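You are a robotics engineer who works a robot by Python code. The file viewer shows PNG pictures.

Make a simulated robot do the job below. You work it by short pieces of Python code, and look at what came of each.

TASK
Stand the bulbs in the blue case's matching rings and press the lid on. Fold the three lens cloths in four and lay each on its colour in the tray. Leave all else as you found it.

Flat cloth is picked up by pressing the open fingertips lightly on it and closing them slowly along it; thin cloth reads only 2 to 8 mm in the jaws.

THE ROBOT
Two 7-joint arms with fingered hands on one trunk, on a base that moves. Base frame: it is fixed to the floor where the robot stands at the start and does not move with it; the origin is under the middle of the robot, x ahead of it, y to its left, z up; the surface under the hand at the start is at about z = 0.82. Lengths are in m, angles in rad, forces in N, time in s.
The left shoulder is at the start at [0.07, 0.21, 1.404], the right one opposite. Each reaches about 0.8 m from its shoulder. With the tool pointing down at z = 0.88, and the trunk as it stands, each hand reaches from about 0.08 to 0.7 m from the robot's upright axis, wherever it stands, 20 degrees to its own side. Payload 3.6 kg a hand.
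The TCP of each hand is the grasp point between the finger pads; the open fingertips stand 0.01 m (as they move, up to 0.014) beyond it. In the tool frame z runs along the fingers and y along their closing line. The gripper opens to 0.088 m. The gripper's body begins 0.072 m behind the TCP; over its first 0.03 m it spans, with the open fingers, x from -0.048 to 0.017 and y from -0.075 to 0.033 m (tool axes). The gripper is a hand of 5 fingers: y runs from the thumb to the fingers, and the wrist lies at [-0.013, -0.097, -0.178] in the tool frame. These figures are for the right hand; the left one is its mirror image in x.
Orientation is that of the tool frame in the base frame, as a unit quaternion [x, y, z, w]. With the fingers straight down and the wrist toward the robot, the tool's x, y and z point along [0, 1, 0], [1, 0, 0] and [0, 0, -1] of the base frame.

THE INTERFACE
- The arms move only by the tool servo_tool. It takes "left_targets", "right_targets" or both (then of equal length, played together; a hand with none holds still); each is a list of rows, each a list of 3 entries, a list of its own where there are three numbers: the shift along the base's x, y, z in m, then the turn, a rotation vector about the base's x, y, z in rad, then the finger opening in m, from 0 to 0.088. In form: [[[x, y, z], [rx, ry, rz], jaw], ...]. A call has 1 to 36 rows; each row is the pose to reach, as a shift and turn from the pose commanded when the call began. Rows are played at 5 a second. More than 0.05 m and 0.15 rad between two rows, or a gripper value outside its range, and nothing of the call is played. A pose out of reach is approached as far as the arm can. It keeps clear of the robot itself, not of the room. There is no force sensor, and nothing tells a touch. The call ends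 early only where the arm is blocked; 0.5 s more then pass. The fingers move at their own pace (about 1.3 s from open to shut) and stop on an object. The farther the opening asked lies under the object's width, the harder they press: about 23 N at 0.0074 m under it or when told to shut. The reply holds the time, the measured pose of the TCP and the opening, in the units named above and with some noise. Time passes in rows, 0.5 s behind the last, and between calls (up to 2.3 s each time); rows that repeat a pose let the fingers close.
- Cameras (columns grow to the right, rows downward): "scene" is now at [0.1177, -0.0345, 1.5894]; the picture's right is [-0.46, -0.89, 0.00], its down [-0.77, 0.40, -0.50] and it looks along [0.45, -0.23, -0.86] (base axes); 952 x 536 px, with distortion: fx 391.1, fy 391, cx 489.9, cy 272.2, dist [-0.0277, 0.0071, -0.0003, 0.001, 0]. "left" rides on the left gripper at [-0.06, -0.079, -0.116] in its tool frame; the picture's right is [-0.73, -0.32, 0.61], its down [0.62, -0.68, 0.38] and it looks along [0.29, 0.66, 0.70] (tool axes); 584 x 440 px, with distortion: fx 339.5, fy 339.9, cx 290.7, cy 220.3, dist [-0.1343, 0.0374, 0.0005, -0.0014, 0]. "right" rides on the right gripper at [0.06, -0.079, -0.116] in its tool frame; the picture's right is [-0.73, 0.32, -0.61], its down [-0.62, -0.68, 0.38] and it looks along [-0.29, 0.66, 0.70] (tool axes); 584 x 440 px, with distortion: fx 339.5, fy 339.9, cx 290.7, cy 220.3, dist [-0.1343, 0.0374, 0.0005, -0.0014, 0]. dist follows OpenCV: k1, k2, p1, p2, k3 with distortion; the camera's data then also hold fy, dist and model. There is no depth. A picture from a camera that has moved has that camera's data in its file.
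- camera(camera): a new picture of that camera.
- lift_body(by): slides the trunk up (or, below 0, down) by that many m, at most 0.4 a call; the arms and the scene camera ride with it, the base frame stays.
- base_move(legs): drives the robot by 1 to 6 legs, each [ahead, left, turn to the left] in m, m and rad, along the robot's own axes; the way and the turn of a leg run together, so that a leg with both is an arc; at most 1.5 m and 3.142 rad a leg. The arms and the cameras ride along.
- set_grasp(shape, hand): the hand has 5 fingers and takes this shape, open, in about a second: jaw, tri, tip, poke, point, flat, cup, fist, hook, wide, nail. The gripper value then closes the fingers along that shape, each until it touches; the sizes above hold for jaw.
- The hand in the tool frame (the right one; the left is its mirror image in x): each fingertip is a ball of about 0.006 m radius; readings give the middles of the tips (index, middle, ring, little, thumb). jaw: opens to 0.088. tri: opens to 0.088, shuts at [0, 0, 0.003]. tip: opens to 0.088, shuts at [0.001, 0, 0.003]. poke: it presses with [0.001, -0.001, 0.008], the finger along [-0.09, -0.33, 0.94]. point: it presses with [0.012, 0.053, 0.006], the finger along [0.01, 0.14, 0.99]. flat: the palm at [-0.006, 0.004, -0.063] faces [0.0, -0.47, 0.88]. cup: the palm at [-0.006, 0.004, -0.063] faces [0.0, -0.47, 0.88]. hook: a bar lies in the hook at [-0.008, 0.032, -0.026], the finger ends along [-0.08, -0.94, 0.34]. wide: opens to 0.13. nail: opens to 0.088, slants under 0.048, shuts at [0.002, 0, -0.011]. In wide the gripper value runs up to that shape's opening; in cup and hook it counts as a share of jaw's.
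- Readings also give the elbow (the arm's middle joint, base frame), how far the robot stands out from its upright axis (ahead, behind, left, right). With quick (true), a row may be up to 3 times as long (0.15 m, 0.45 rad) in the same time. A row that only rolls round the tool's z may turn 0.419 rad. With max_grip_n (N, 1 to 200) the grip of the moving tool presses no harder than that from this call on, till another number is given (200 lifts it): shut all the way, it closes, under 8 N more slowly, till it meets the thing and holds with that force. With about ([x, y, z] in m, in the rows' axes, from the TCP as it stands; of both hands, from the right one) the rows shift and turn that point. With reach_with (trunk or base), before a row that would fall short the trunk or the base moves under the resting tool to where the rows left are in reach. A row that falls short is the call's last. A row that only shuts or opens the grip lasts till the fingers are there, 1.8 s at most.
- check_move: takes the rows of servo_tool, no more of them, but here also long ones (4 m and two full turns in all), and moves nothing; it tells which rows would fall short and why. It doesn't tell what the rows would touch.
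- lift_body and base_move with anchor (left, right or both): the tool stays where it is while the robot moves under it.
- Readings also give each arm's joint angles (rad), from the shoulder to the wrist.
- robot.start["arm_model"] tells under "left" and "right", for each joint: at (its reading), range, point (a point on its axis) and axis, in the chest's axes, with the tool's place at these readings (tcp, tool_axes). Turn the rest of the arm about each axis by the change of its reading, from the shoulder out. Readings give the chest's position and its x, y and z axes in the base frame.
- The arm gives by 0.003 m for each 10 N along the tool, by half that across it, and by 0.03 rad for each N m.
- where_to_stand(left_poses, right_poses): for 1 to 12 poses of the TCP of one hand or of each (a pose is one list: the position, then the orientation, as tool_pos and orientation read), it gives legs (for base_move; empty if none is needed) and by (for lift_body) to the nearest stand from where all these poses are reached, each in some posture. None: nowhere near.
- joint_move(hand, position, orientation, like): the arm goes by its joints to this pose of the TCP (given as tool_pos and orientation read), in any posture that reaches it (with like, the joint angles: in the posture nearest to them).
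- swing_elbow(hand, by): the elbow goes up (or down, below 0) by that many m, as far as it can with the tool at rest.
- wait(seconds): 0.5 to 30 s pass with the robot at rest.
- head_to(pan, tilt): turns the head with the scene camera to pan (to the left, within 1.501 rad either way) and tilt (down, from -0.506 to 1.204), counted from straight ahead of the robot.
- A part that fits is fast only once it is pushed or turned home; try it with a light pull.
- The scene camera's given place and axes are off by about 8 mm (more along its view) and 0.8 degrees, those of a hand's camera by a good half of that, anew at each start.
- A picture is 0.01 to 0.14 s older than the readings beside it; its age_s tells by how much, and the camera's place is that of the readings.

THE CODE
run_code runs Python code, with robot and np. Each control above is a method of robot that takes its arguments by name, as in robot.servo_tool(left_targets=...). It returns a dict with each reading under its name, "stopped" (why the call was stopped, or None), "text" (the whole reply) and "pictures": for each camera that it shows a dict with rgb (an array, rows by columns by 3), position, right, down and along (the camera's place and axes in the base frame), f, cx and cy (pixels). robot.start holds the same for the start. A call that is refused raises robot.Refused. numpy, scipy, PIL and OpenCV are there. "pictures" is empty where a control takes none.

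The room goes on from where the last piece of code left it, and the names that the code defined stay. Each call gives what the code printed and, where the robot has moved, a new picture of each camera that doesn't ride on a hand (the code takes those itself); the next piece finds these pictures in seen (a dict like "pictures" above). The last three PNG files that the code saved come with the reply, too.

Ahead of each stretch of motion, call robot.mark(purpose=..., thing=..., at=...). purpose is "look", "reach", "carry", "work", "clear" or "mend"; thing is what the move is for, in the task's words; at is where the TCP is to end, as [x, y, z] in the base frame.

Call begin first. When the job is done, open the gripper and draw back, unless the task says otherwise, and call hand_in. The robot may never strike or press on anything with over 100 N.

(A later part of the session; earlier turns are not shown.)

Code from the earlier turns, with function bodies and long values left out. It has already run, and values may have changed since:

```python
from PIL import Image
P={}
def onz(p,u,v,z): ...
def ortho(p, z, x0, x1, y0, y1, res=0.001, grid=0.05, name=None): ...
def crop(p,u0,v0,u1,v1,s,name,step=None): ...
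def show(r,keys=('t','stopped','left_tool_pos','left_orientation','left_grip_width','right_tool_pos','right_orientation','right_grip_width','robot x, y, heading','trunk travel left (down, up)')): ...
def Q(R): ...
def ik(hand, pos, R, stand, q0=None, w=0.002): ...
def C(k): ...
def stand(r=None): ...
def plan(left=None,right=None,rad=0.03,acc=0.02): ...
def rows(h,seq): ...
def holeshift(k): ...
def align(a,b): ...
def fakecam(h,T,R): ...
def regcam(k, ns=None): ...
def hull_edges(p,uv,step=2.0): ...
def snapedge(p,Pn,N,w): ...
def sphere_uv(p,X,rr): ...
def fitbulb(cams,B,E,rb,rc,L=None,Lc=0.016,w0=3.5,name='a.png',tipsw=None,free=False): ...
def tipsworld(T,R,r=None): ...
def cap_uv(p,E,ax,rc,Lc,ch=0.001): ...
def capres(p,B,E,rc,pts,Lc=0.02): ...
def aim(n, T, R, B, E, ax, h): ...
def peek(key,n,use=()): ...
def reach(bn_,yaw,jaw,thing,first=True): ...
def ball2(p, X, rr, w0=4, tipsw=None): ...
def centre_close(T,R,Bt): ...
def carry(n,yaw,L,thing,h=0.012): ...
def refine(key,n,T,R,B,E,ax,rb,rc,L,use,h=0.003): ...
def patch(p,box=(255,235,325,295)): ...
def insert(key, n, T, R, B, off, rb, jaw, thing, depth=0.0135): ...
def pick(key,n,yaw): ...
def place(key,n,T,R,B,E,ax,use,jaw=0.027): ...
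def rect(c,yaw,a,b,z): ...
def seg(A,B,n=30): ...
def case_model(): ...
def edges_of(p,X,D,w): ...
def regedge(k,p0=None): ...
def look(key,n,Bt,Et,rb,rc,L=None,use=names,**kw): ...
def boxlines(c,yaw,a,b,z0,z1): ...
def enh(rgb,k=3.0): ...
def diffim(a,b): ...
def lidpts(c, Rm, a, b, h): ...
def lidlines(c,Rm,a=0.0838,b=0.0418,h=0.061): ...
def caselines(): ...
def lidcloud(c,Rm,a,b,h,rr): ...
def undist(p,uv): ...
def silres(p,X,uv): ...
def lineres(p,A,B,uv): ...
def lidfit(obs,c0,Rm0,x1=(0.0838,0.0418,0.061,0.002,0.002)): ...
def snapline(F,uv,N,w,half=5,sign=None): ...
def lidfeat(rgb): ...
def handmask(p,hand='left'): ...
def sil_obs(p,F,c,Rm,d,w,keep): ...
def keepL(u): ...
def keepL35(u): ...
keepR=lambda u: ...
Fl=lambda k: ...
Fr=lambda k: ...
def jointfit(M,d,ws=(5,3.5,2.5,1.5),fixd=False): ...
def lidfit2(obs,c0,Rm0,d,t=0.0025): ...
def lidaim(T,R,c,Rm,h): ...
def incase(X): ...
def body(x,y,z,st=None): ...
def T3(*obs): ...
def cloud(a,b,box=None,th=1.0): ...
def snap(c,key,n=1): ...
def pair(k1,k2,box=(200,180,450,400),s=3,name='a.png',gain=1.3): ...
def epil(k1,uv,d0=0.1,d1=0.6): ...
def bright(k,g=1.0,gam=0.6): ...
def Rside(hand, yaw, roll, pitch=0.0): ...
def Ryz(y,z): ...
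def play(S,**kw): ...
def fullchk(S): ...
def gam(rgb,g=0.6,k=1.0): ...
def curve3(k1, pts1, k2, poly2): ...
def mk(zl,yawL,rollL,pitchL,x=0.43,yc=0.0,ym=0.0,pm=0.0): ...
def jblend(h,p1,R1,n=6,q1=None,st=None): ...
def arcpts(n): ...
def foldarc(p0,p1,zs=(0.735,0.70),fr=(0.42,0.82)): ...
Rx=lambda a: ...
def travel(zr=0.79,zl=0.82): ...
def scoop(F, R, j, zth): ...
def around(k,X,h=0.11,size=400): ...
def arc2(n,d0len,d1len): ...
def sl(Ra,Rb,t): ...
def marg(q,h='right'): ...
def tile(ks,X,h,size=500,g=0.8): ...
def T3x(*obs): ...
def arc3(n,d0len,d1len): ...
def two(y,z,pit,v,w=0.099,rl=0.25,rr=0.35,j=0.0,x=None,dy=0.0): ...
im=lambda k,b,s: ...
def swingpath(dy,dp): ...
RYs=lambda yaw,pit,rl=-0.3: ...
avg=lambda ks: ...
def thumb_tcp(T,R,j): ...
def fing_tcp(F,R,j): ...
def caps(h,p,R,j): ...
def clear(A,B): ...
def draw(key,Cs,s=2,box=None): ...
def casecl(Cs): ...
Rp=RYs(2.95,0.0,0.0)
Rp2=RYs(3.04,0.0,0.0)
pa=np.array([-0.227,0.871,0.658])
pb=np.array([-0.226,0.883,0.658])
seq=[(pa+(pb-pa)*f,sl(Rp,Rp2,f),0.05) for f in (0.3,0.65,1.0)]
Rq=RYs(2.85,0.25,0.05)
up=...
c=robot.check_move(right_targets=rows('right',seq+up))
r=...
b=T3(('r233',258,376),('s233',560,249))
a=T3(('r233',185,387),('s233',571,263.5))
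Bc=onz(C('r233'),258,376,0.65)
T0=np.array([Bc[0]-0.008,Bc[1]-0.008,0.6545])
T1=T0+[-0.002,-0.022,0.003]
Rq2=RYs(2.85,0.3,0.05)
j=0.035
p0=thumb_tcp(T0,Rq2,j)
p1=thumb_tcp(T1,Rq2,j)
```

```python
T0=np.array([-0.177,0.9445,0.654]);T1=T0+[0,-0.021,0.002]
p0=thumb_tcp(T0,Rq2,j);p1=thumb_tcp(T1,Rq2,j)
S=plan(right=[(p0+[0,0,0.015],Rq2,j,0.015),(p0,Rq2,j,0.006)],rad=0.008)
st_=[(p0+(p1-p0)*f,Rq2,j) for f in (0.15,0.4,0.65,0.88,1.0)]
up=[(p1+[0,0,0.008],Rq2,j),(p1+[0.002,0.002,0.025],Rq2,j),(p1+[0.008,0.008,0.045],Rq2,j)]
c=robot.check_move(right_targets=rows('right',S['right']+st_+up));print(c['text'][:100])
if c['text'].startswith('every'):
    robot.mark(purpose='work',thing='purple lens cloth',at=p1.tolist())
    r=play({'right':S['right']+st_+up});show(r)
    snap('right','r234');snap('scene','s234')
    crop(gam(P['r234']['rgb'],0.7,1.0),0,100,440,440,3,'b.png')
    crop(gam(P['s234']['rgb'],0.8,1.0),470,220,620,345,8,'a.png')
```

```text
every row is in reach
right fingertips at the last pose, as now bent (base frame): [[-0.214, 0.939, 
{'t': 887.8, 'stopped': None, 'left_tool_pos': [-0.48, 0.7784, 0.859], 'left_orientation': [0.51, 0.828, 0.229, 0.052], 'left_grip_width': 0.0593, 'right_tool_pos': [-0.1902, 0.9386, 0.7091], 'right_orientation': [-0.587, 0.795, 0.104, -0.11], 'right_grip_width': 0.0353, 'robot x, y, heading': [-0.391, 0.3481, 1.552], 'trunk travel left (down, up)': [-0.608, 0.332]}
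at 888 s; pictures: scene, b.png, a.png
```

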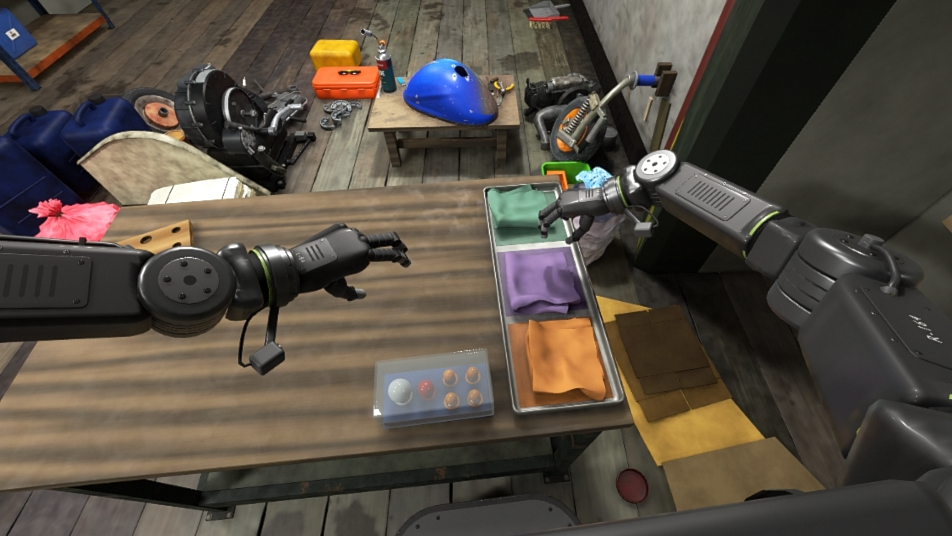

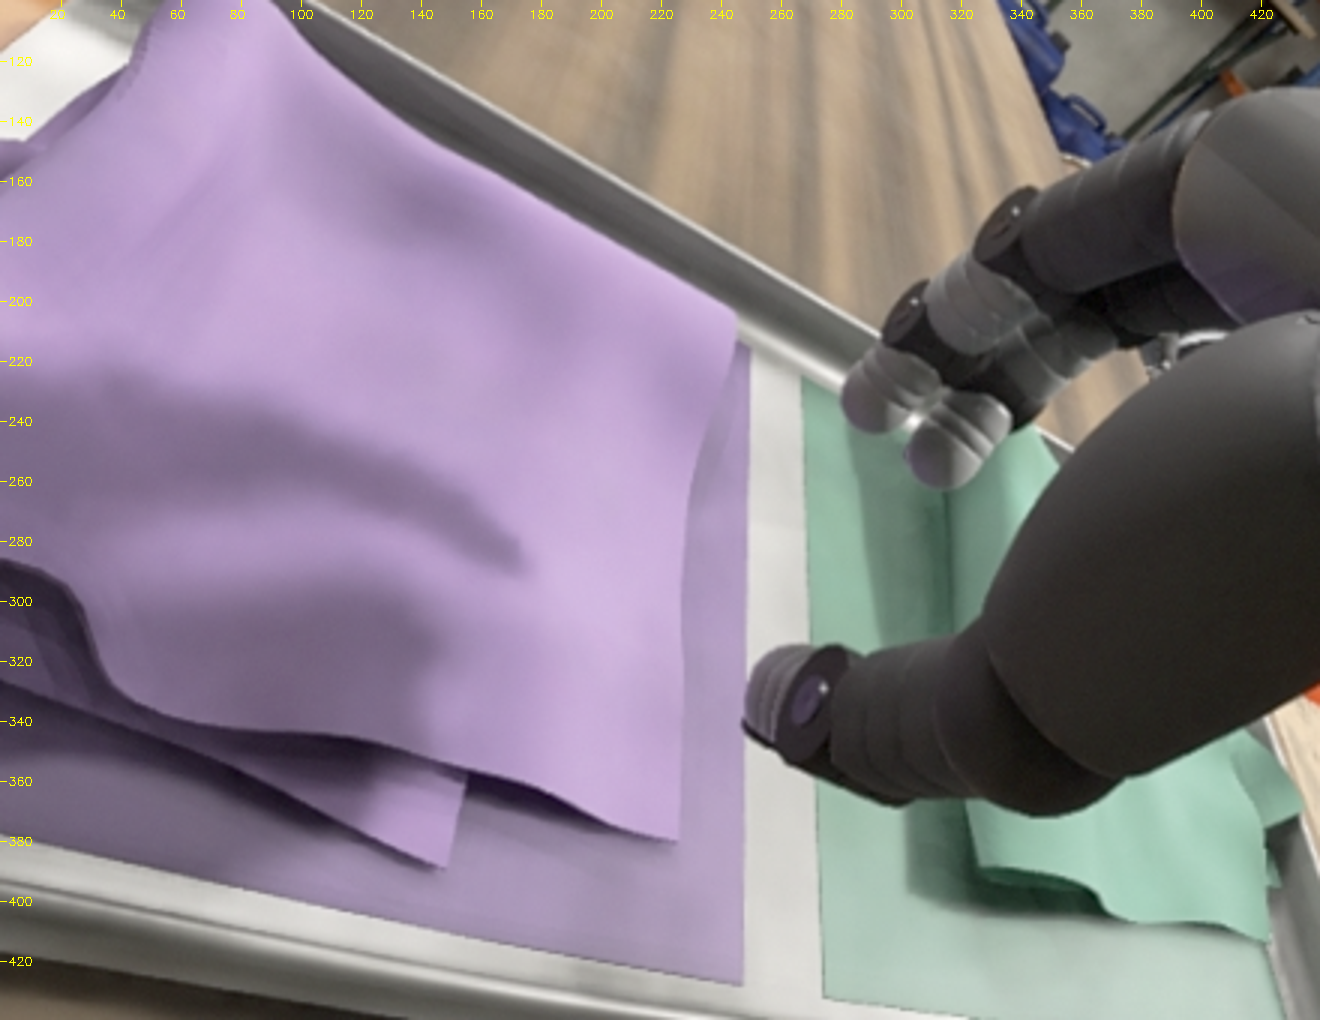

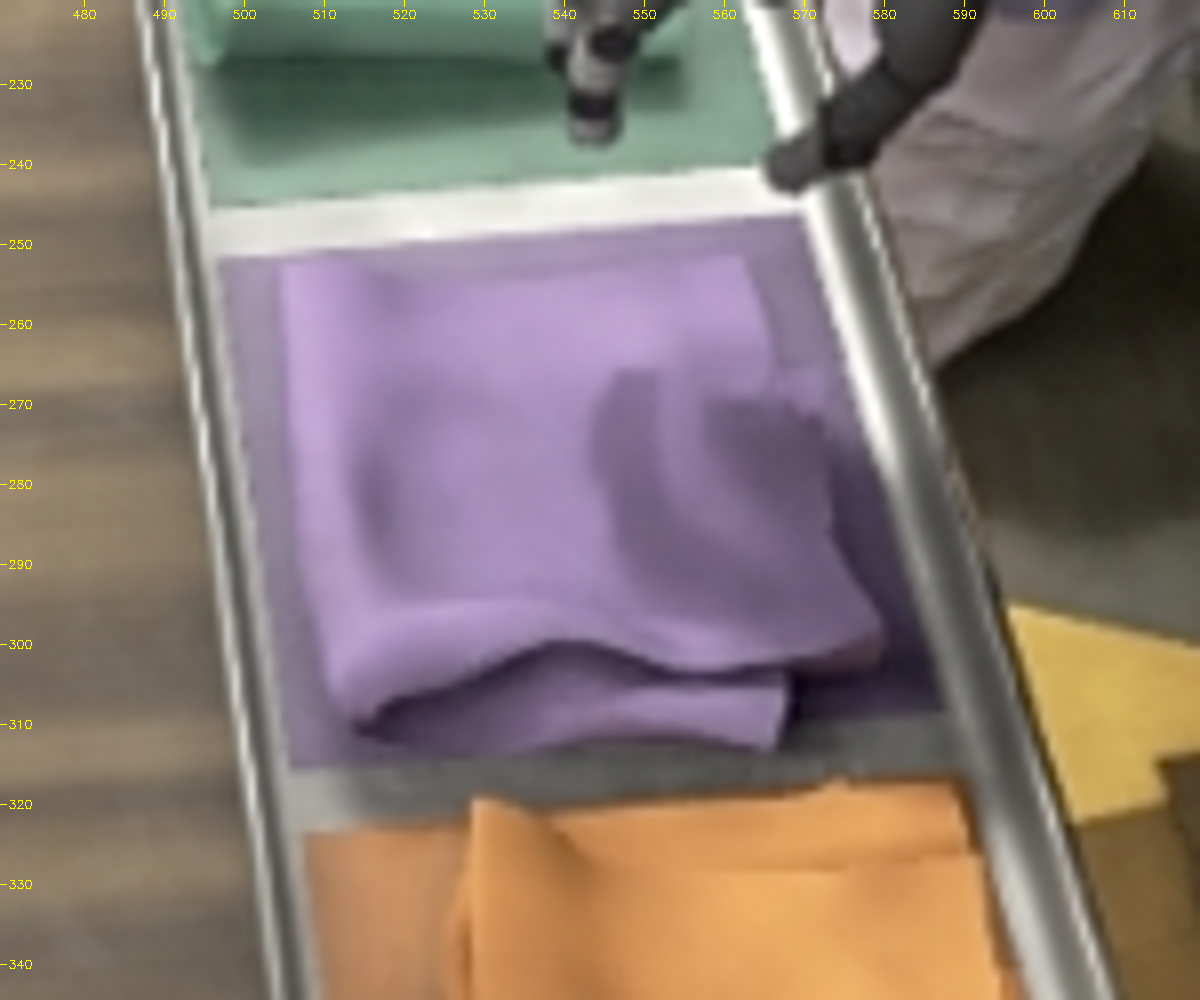

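```python
print('purple',onz(C('r234'),226,380,0.65).round(4),onz(C('r234'),148,388,0.65).round(4))
crop(gam(P['r234']['rgb'],0.7,1.0),300,320,470,440,7,'b.png')
crop(gam(P['s234']['rgb'],0.8,1.0),480,172,580,250,12,'a.png')
crop(gam(P['s234']['rgb'],0.8,1.0),505,305,625,420,9,'c.png')
print([k for k in P.keys() if k[0] in 'rl' and k[1:].isdigit() and int(k[1:])>150][:200])
```

```text
purple [-0.1675  0.9445  0.65  ] [-0.1568  0.9068  0.65  ]
['r151', 'r152', 'l152', 'l153', 'r154', 'l154', 'r155', 'l155', 'r156', 'l156', 'r157', 'l157', 'r158', 'l158', 'l159', 'l160', 'l161', 'r161', 'l162', 'r162', 'l163', 'r163', 'l164', 'r164', 'r165', 'r166', 'l166', 'r167', 'r168', 'l168', 'r169', 'l169', 'r170', 'l170', 'r171', 'l171', 'r172', 'l172', 'l173', 'r174', 'l174', 'r175', 'l175', 'r176', 'l176', 'r177', 'l177', 'r178', 'l178', 'r179', 'l179', 'l180', 'r181', 'l181', 'l182', 'r183', 'l183', 'r184', 'l184', 'l185', 'r185', 'r186', 'l186', 'r187', 'l187', 'l188', 'r188', 'l189', 'r189', 'l190', 'r190', 'l191', 'r191', 'l192', 'r192', 'l193', 'r193', 'l194', 'r194', 'l195', 'r195', 'r196', 'l196', 'r197', 'l197', 'r198', 'l198', 'r199', 'r200', 'r201', 'r202', 'l202', 'r203', 'l203', 'r204', 'l204', 'r205', 'l205', 'r206', 'l206', 'r207', 'l207', 'r208', 'l208', 'r209', 'l209', 'r210', 'l210', 'r211', 'l211', 'l212', 'r212', 'r213', 'l213', 'r214', 'l214', 'r215', 'l215', 'r216', 'l216', 'r217', 'l217', 'r218', 'l218', 'r219', 'l219', 'r220', 'l220', 'l221', 'r221', 'l222', 'r222', 'l223', 'r223', 'l224', 'r224', 'l225', 'r225', 'l226', 'r226', 'l227', 'r227', 'l228', 'r228', 'l229', 'r229', 'l230', 'r230', 'r231', 'r232', 'r233', 'l233', 'r234']
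at 888 s; pictures: b.png, a.png, c.png
```

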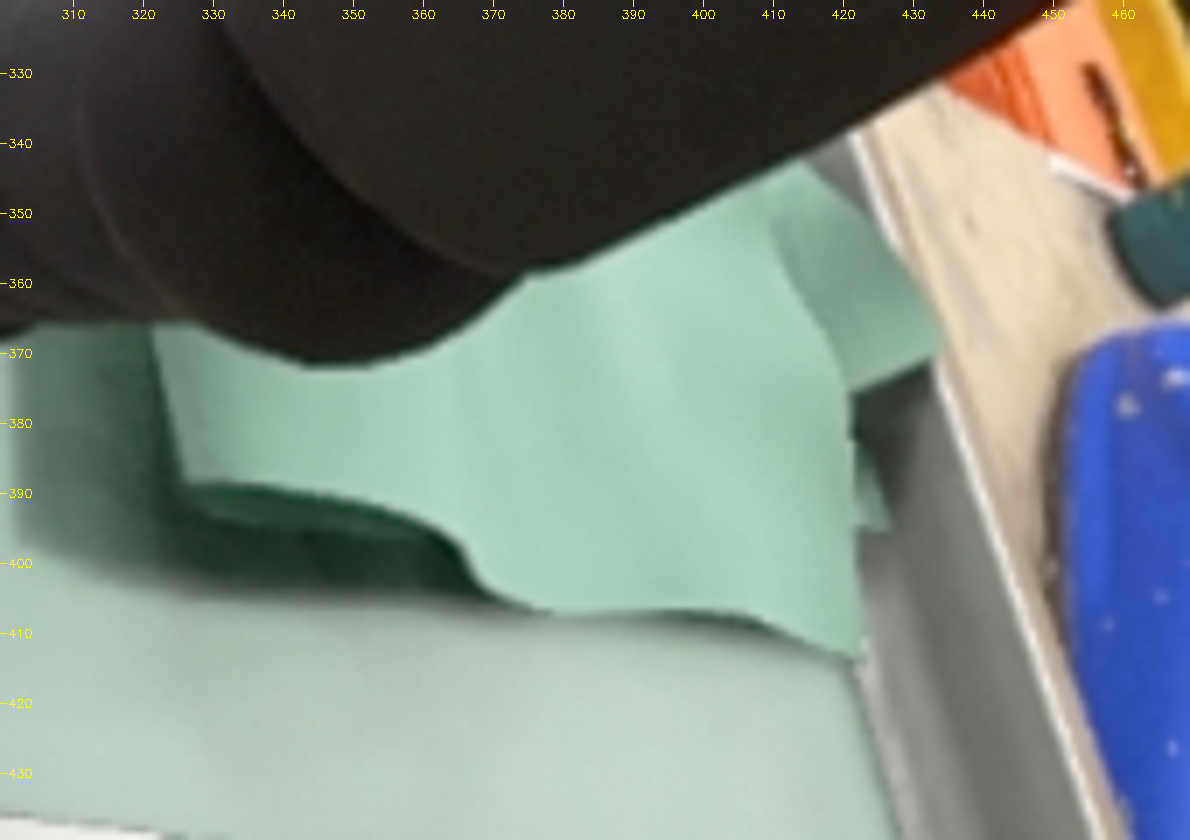

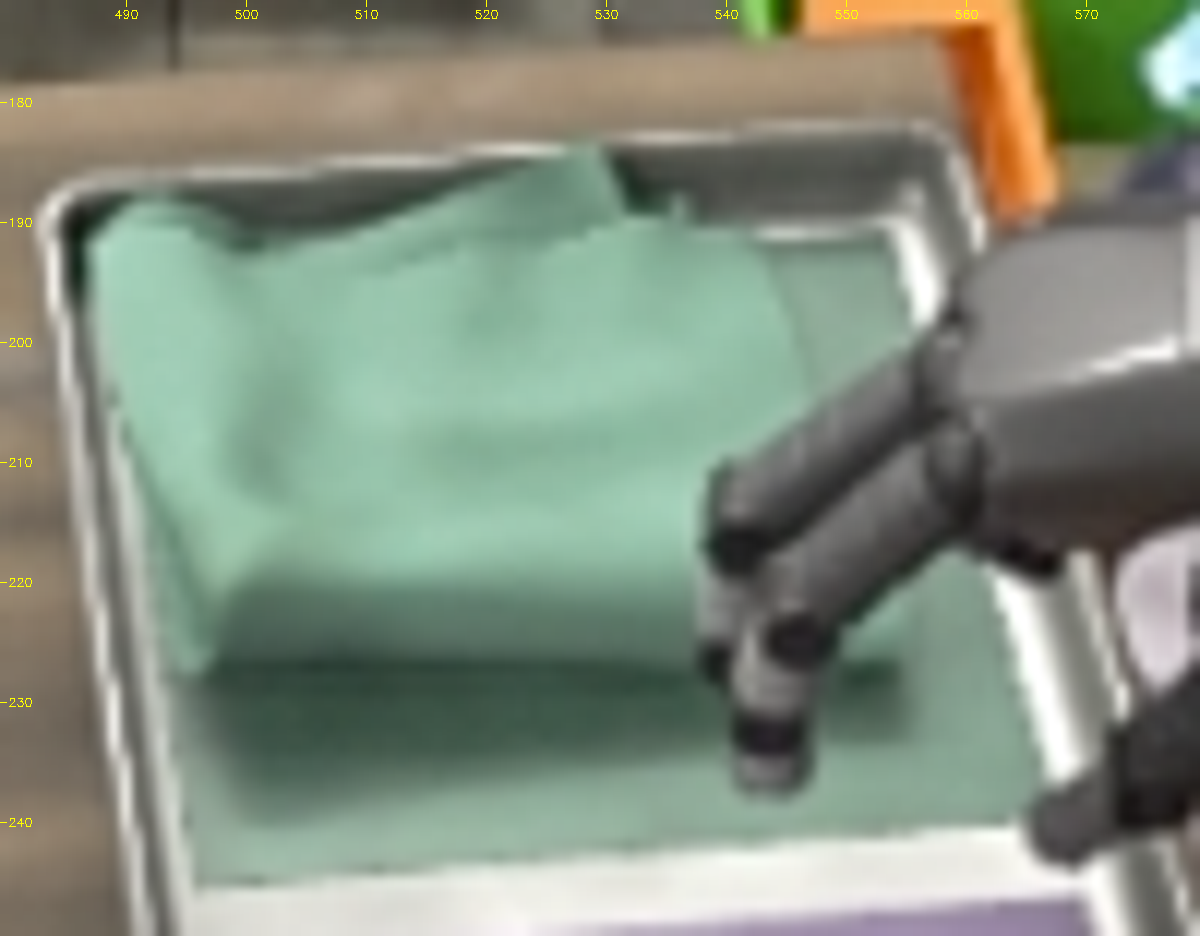

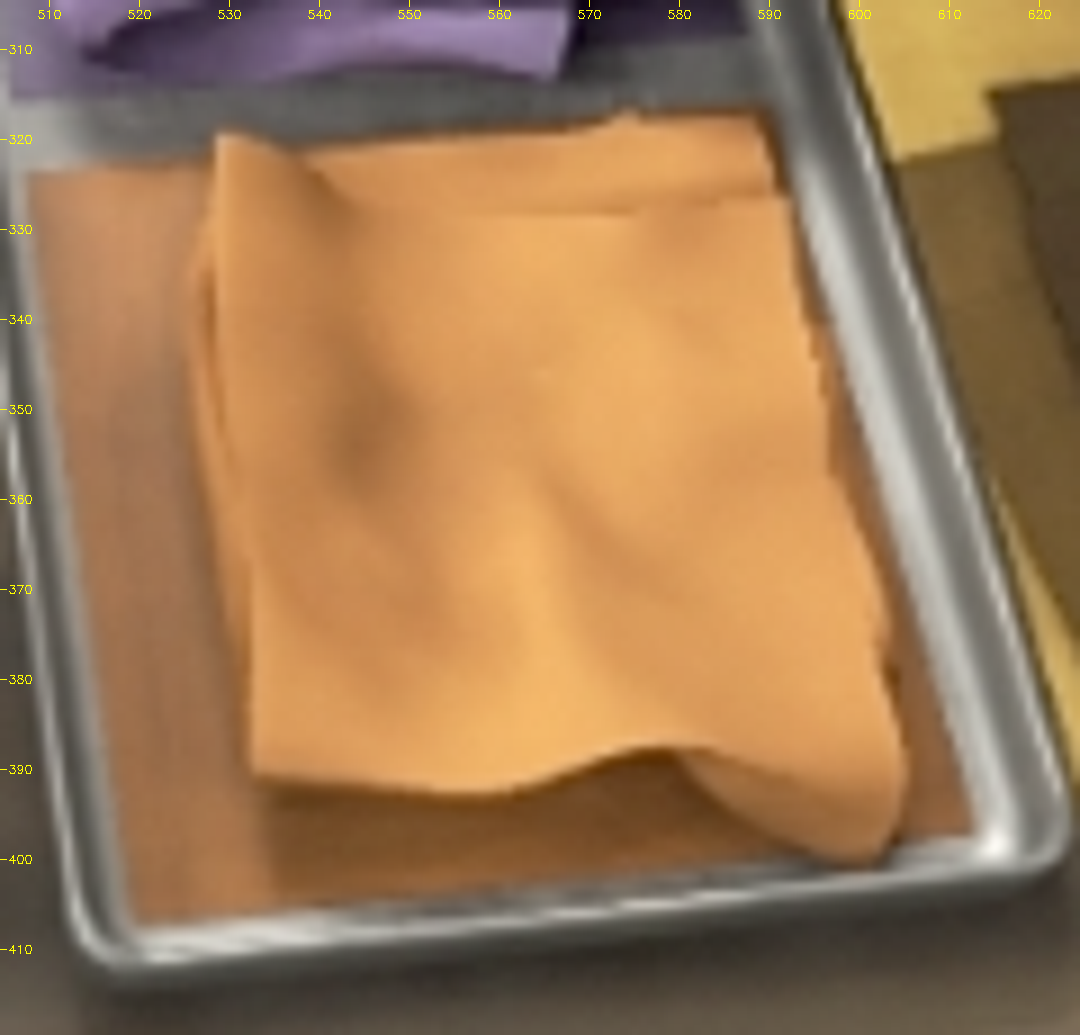

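```python
G=[T3(('r234',422.5,413.5),('s234',542,191.5)),T3(('r234',434,368),('s234',529.5,183.5)),T3(('r234',426.5,395),('s234',536,187.5))]
print(G);print([np.linalg.norm(a[0]-b[0]).round(3) for a,b in ((G[0],G[1]),(G[0],G[2]),(G[1],G[2]))])
print('green crease right',T3(('r234',326,389),('s233',555,225)))
O=[T3(('r229',22,402),('s234',591.5,326.5)),T3(('r229',31,421),('s234',588,317.5)),T3(('r229',62,333),('s234',574.5,316.5))]
print(O);print([np.linalg.norm(a[0]-b[0]).round(3) for a,b in ((O[0],O[1]),(O[0],O[2]),(O[1],O[2]))])
print([onz(C('s234'),u,v,0.652).round(3) for u,v in ((591.5,326.5),(588,317.5),(574.5,316.5))])
print('green field',[onz(C('s234'),u,v,0.649).round(3) for u,v in ((553,191),(567,240),(495.5,245.5))])
```

```text
[(array([-0.1699,  1.1268,  0.6461]), np.float64(1.8)), (array([-0.2001,  1.1327,  0.6672]), np.float64(0.4)), (array([-0.1833,  1.1345,  0.6516]), np.float64(0.5))]
[np.float64(0.037), np.float64(0.016), np.float64(0.023)]
green crease right (array([-0.17  ,  1.0078,  0.6578]), np.float64(1.6))
[(array([-0.1568,  0.7846,  0.6386]), np.float64(23.6)), (array([-0.1552,  0.7951,  0.6413]), np.float64(4.3)), (array([-0.182 ,  0.7951,  0.6509]), np.float64(4.6))]
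[np.float64(0.011), np.float64(0.03), np.float64(0.028)]
[array([-0.158,  0.772,  0.652]), array([-0.16 ,  0.791,  0.652]), array([-0.183,  0.796,  0.652])]
green field [array([-0.147,  1.12 ,  0.649]), array([-0.151,  0.974,  0.649]), array([-0.299,  0.979,  0.649])]
at 888 s; pictures: none, as the robot has not moved
```

```python
st=stand();qR=np.array(r['right_joint angles'])
for k in [(2.95,0,0),(2.7,0,0),(2.5,0,0),(2.3,0,0),(2.7,0,-0.2),(2.5,0,-0.2),(2.9,0,-0.25)]:
    R=RYs(*k);q,e,el=ik('right',np.array([-0.228,1.08,0.658]),R,st,qR);print(k,round(e,4),marg(q),q.round(2),el.round(2))
```

```text
(2.95, 0, 0) 0.0748 0.16 [ 1.14  0.11 -0.87  0.19  1.54 -0.96 -1.63] [-0.16  0.7   0.96]
(2.7, 0, 0) 0.0595 0.16 [ 1.11  0.1  -0.72  0.19  1.39 -0.87 -1.42] [-0.16  0.7   0.96]
(2.5, 0, 0) 0.0477 0.16 [ 1.11  0.09 -0.71  0.2   1.33 -0.78 -1.23] [-0.17  0.7   0.96]
(2.3, 0, 0) 0.0367 0.16 [ 1.1   0.07 -0.71  0.2   1.25 -0.7  -1.  ] [-0.17  0.7   0.95]
(2.7, 0, -0.2) 0.0382 0.16 [ 1.1   0.08 -0.68  0.2   1.32 -0.77 -1.51] [-0.17  0.7   0.95]
(2.5, 0, -0.2) 0.0282 0.16 [ 1.1   0.06 -0.73  0.2   1.27 -0.67 -1.27] [-0.17  0.7   0.95]
(2.9, 0, -0.25) 0.0443 0.16 [ 1.1   0.09 -0.65  0.2   1.35 -0.83 -1.74] [-0.17  0.7   0.96]
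at 888 s; pictures: none, as the robot has not moved
```

```python
qL=np.array(r['left_joint angles'])
for k in [(2.0,0,-0.1),(1.8,0,0),(1.8,0,-0.15),(1.6,0,0),(2.0,0.3,-0.1),(2.2,0.4,-0.2)]:
    R=RYs(*k);q,e,el=ik('right',np.array([-0.228,1.072,0.658]),R,st,qR);print('R',k,round(e,4),marg(q),q.round(2),el.round(2))
for k in [(0.9,0,0),(1.2,0,0),(1.0,0,0.4),(0.8,0,0.5)]:
    R=Rside('left',*k);q,e,el=ik('left',np.array([-0.228,1.072,0.658]),R,st,qL);print('L',k,round(e,4),marg(q,'left'),q.round(2),el.round(2))
```

```text
R (2.0, 0, -0.1) 0.0116 0.16 [ 1.11  0.04 -0.97  0.2   1.11 -0.56 -0.48] [-0.19  0.7   0.95]
R (1.8, 0, 0) 0.0109 0.16 [ 1.11  0.04 -1.    0.2   1.07 -0.55 -0.19] [-0.19  0.7   0.95]
R (1.8, 0, -0.15) 0.0072 0.17 [ 1.11  0.   -1.09  0.2   0.86 -0.55 -0.01] [-0.2   0.7   0.95]
R (1.6, 0, 0) 0.0077 0.16 [ 1.12  0.02 -1.09  0.2   0.88 -0.56  0.22] [-0.2   0.7   0.95]
R (2.0, 0.3, -0.1) 0.0 0.51 [ 0.94  0.22 -0.97  0.54  1.24 -0.33 -0.54] [-0.13  0.67  0.91]
R (2.2, 0.4, -0.2) 0.0001 0.37 [ 0.88  0.13 -0.45  0.4   1.51 -0.48 -1.5 ] [-0.15  0.67  0.9 ]
L (0.9, 0, 0) 0.0827 0.06 [ 1.14 -0.34 -1.61  0.19  1.35 -0.37 -0.03] [-0.47  0.67  0.96]
L (1.2, 0, 0) 0.0801 0.03 [ 1.13 -0.37 -1.59  0.19  0.93 -0.42  0.57] [-0.46  0.67  0.96]
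L (1.0, 0, 0.4) 0.0564 0.0 [ 1.13 -0.36 -2.41  0.19  2.86  0.06 -0.69] [-0.47  0.66  0.93]
L (0.8, 0, 0.5) 0.0603 0.09 [ 0.97 -0.32 -0.78  0.2   1.99 -0.16 -1.59] [-0.48  0.67  0.93]
at 888 s; pictures: none, as the robot has not moved
```

```python
Rg=RYs(2.05,0.33,-0.08);j=0.004
T0=np.array([-0.238,1.072,0.655]);T1=np.array([-0.233,1.052,0.655])
p0=thumb_tcp(T0,Rg,j);p1=thumb_tcp(T1,Rg,j)
S=plan(right=[(p0+[0.005,-0.012,0.06],Rg,j,0.035),(p0+[0,0,0.015],Rg,j,0.02),(p0,Rg,j,0.007)],rad=0.025)
st_=[(p0+(p1-p0)*f,Rg,j) for f in (0.1,0.35,0.6,0.85,1.0)]
up=[(p1+[0,0,0.008],Rg,j),(p1+[0,0,0.025],Rg,j),(p1+[0.005,-0.005,0.05],Rg,0.015),(p1+[0.015,-0.015,0.07],Rg,0.03)]
c=robot.check_move(right_targets=rows('right',S['right']+st_+up));print(len(S['right']),c['text'][:200])
if c['text'].startswith('every'):
    robot.mark(purpose='reach',thing='green lens cloth',at=p0.tolist())
    r=play(S);show(r);print(np.round(r['right_fingertips'],4))
    snap('right','r235');snap('scene','s235')
    crop(gam(P['r235']['rgb'],0.7,1.0),60,80,520,440,2,'b.png')
    crop(gam(P['s235']['rgb'],0.8,1.0),470,160,600,260,9,'a.png')
```

```text
14 every row is in reach
right fingertips at the last pose, as now bent (base frame): [[-0.238, 1.06, 0.733], [-0.226, 1.068, 0.734], [-0.196, 1.033, 0.773], [-0.186, 1.035, 0.779], [-0.211, 1.024, 0.718
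{'t': 891.2, 'stopped': None, 'left_tool_pos': [-0.48, 0.7774, 0.8595], 'left_orientation': [0.509, 0.828, 0.231, 0.052], 'left_grip_width': 0.0593, 'right_tool_pos': [-0.242, 1.0801, 0.6603], 'right_orientation': [-0.241, 0.956, 0.168, -0.002], 'right_grip_width': 0.0039, 'robot x, y, heading': [-0.391, 0.3481, 1.552], 'trunk travel left (down, up)': [-0.608, 0.332]}
[[ 0.007   0.0089  0.0047]
 [-0.0066  0.0083  0.0031]
 [-0.0211 -0.0057 -0.047 ]
 [-0.0304 -0.0073 -0.0518]
 [ 0.0001 -0.0048  0.0016]]
at 891 s; pictures: scene, b.png, a.png
```

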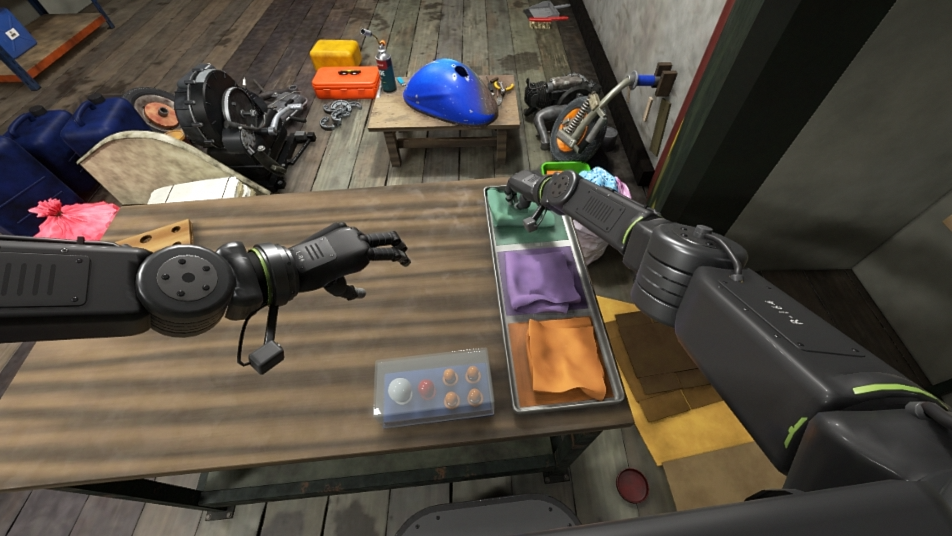

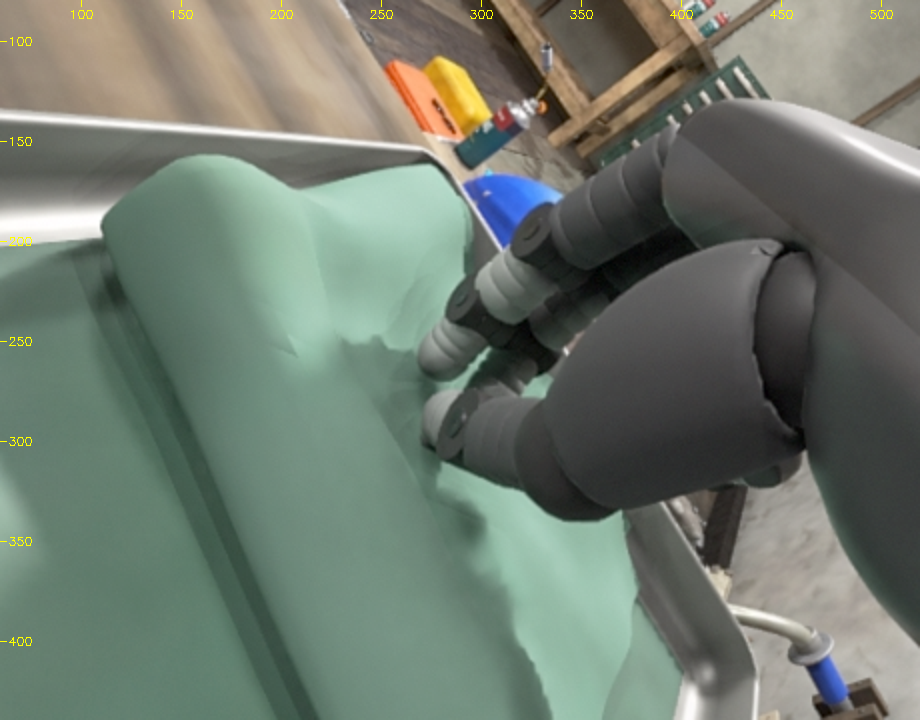

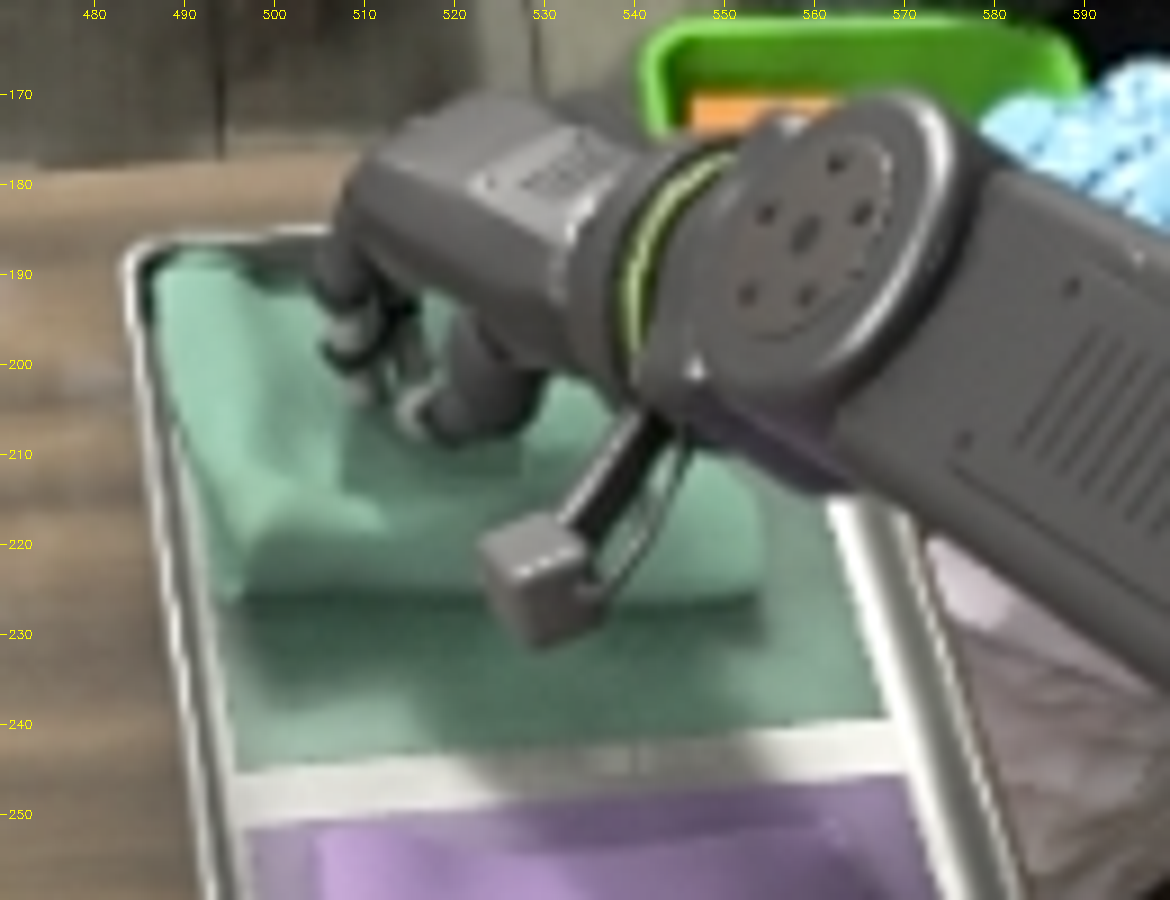

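```python
robot.mark(purpose='work',thing='green lens cloth',at=p1.tolist())
r=play({'right':st_})
pe=np.array([-0.12,0.97,0.78]);Re=RYs(2.3,0.35,0.0)
robot.mark(purpose='clear',thing='green lens cloth',at=pe.tolist())
S=plan(right=[(p1+[0,0,0.05],Rg,j,0.015),(pe,Re,0.06,0.04)],rad=0.02)
c=robot.check_move(right_targets=rows('right',S['right']));print(c['text'][:100])
r=play(S);show(r)
snap('right','r236');snap('scene','s236');snap('left','l236')
Image.fromarray(im('r236',(0,0,584,440),2)).save('b.png')
ortho(P['s236'],0.66,-0.36,-0.10,0.60,1.16,0.0005,0.02,'a.png')
Image.fromarray(im('l236',(0,0,584,440),2)).save('c.png')
```

```text
every row is in reach
right fingertips at the last pose, as now bent (base frame): [[-0.131, 0.972, 
{'t': 895.8, 'stopped': None, 'left_tool_pos': [-0.4788, 0.7784, 0.8592], 'left_orientation': [0.511, 0.827, 0.229, 0.051], 'left_grip_width': 0.0593, 'right_tool_pos': [-0.12, 0.9696, 0.7802], 'right_orientation': [-0.353, 0.919, 0.164, -0.063], 'right_grip_width': 0.0615, 'robot x, y, heading': [-0.391, 0.3481, 1.552], 'trunk travel left (down, up)': [-0.608, 0.332]}
at 896 s; pictures: scene, b.png, a.png, c.png
```

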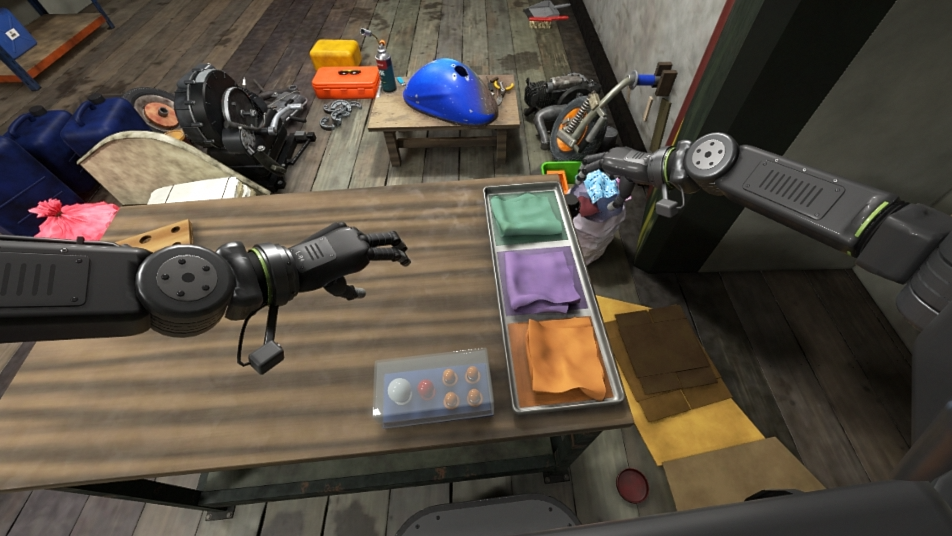

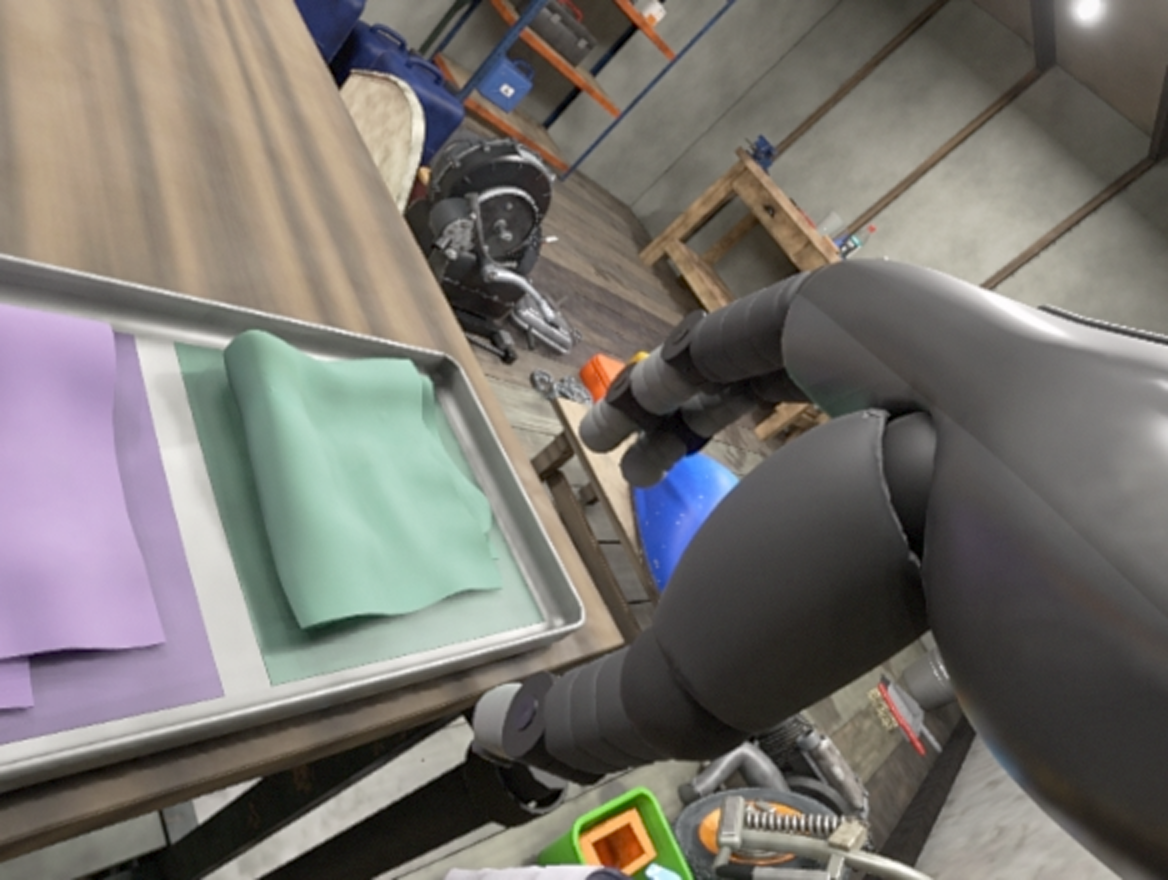

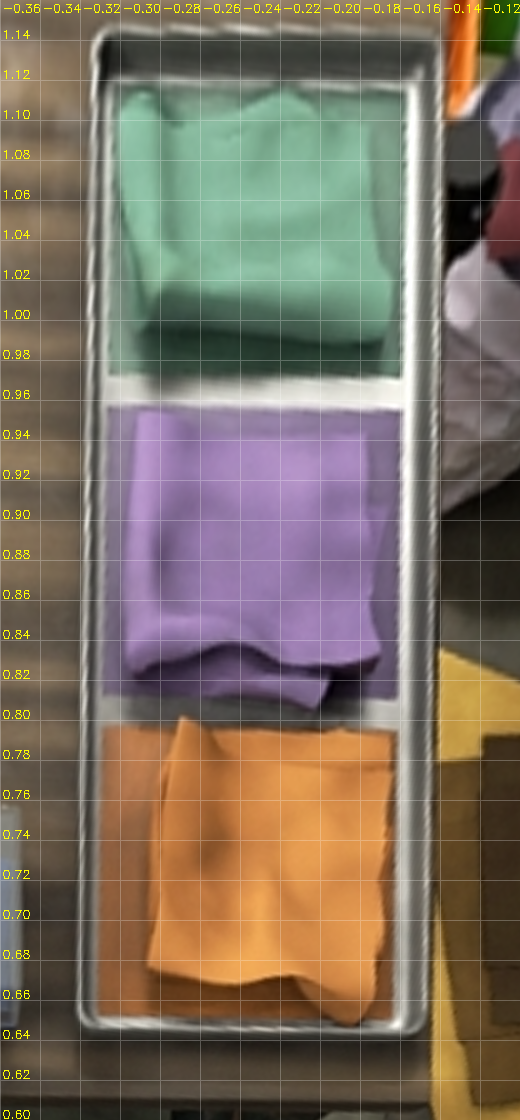

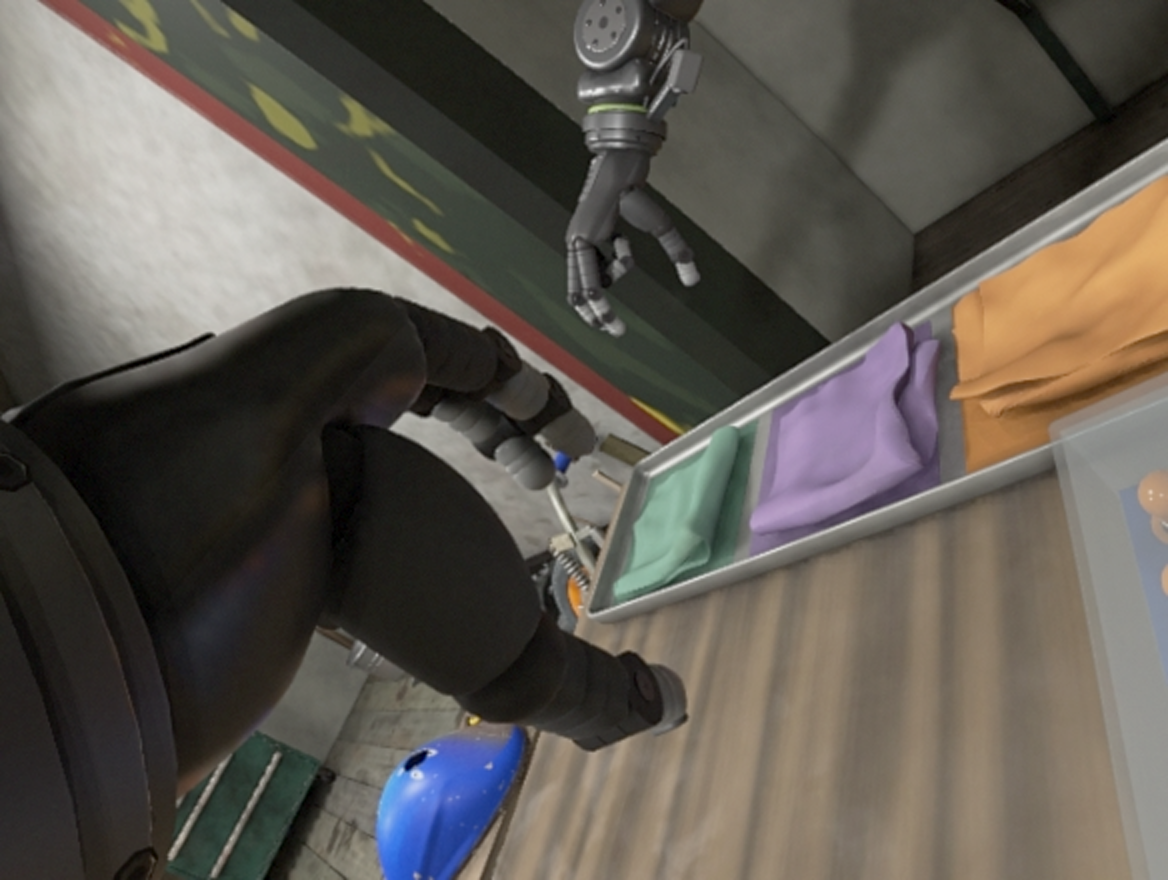

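```python
crop(gam(P['s236']['rgb'],0.8,1.0),360,335,510,440,8,'a.png')
crop(gam(P['r236']['rgb'],0.8,1.0),90,150,300,340,6,'b.png')
crop(gam(P['l236']['rgb'],0.8,1.0),290,80,584,320,4,'c.png')
print('green corners',[onz(C('r236'),u,v,0.651).round(3) for u,v in ((250,293),(249,279),(244,250))])
print('purple crease top',T3(('l236',453,162),('s236',579,299)),'green near-right',T3(('l236',366,214),('s236',563,234)))
print('orange far-left',T3(('l236',475,196),('s236',529,319.5)))
```

```text
green corners [array([-0.165,  1.098,  0.651]), array([-0.18 ,  1.106,  0.651]), array([-0.213,  1.12 ,  0.651])]
purple crease top (array([-0.1704,  0.8199,  0.6651]), np.float64(1.5)) green near-right (array([-0.1588,  0.9882,  0.6564]), np.float64(2.2))
orange far-left (array([-0.2695,  0.7863,  0.6784]), np.float64(0.0))
at 896 s; pictures: a.png, b.png, c.png
```

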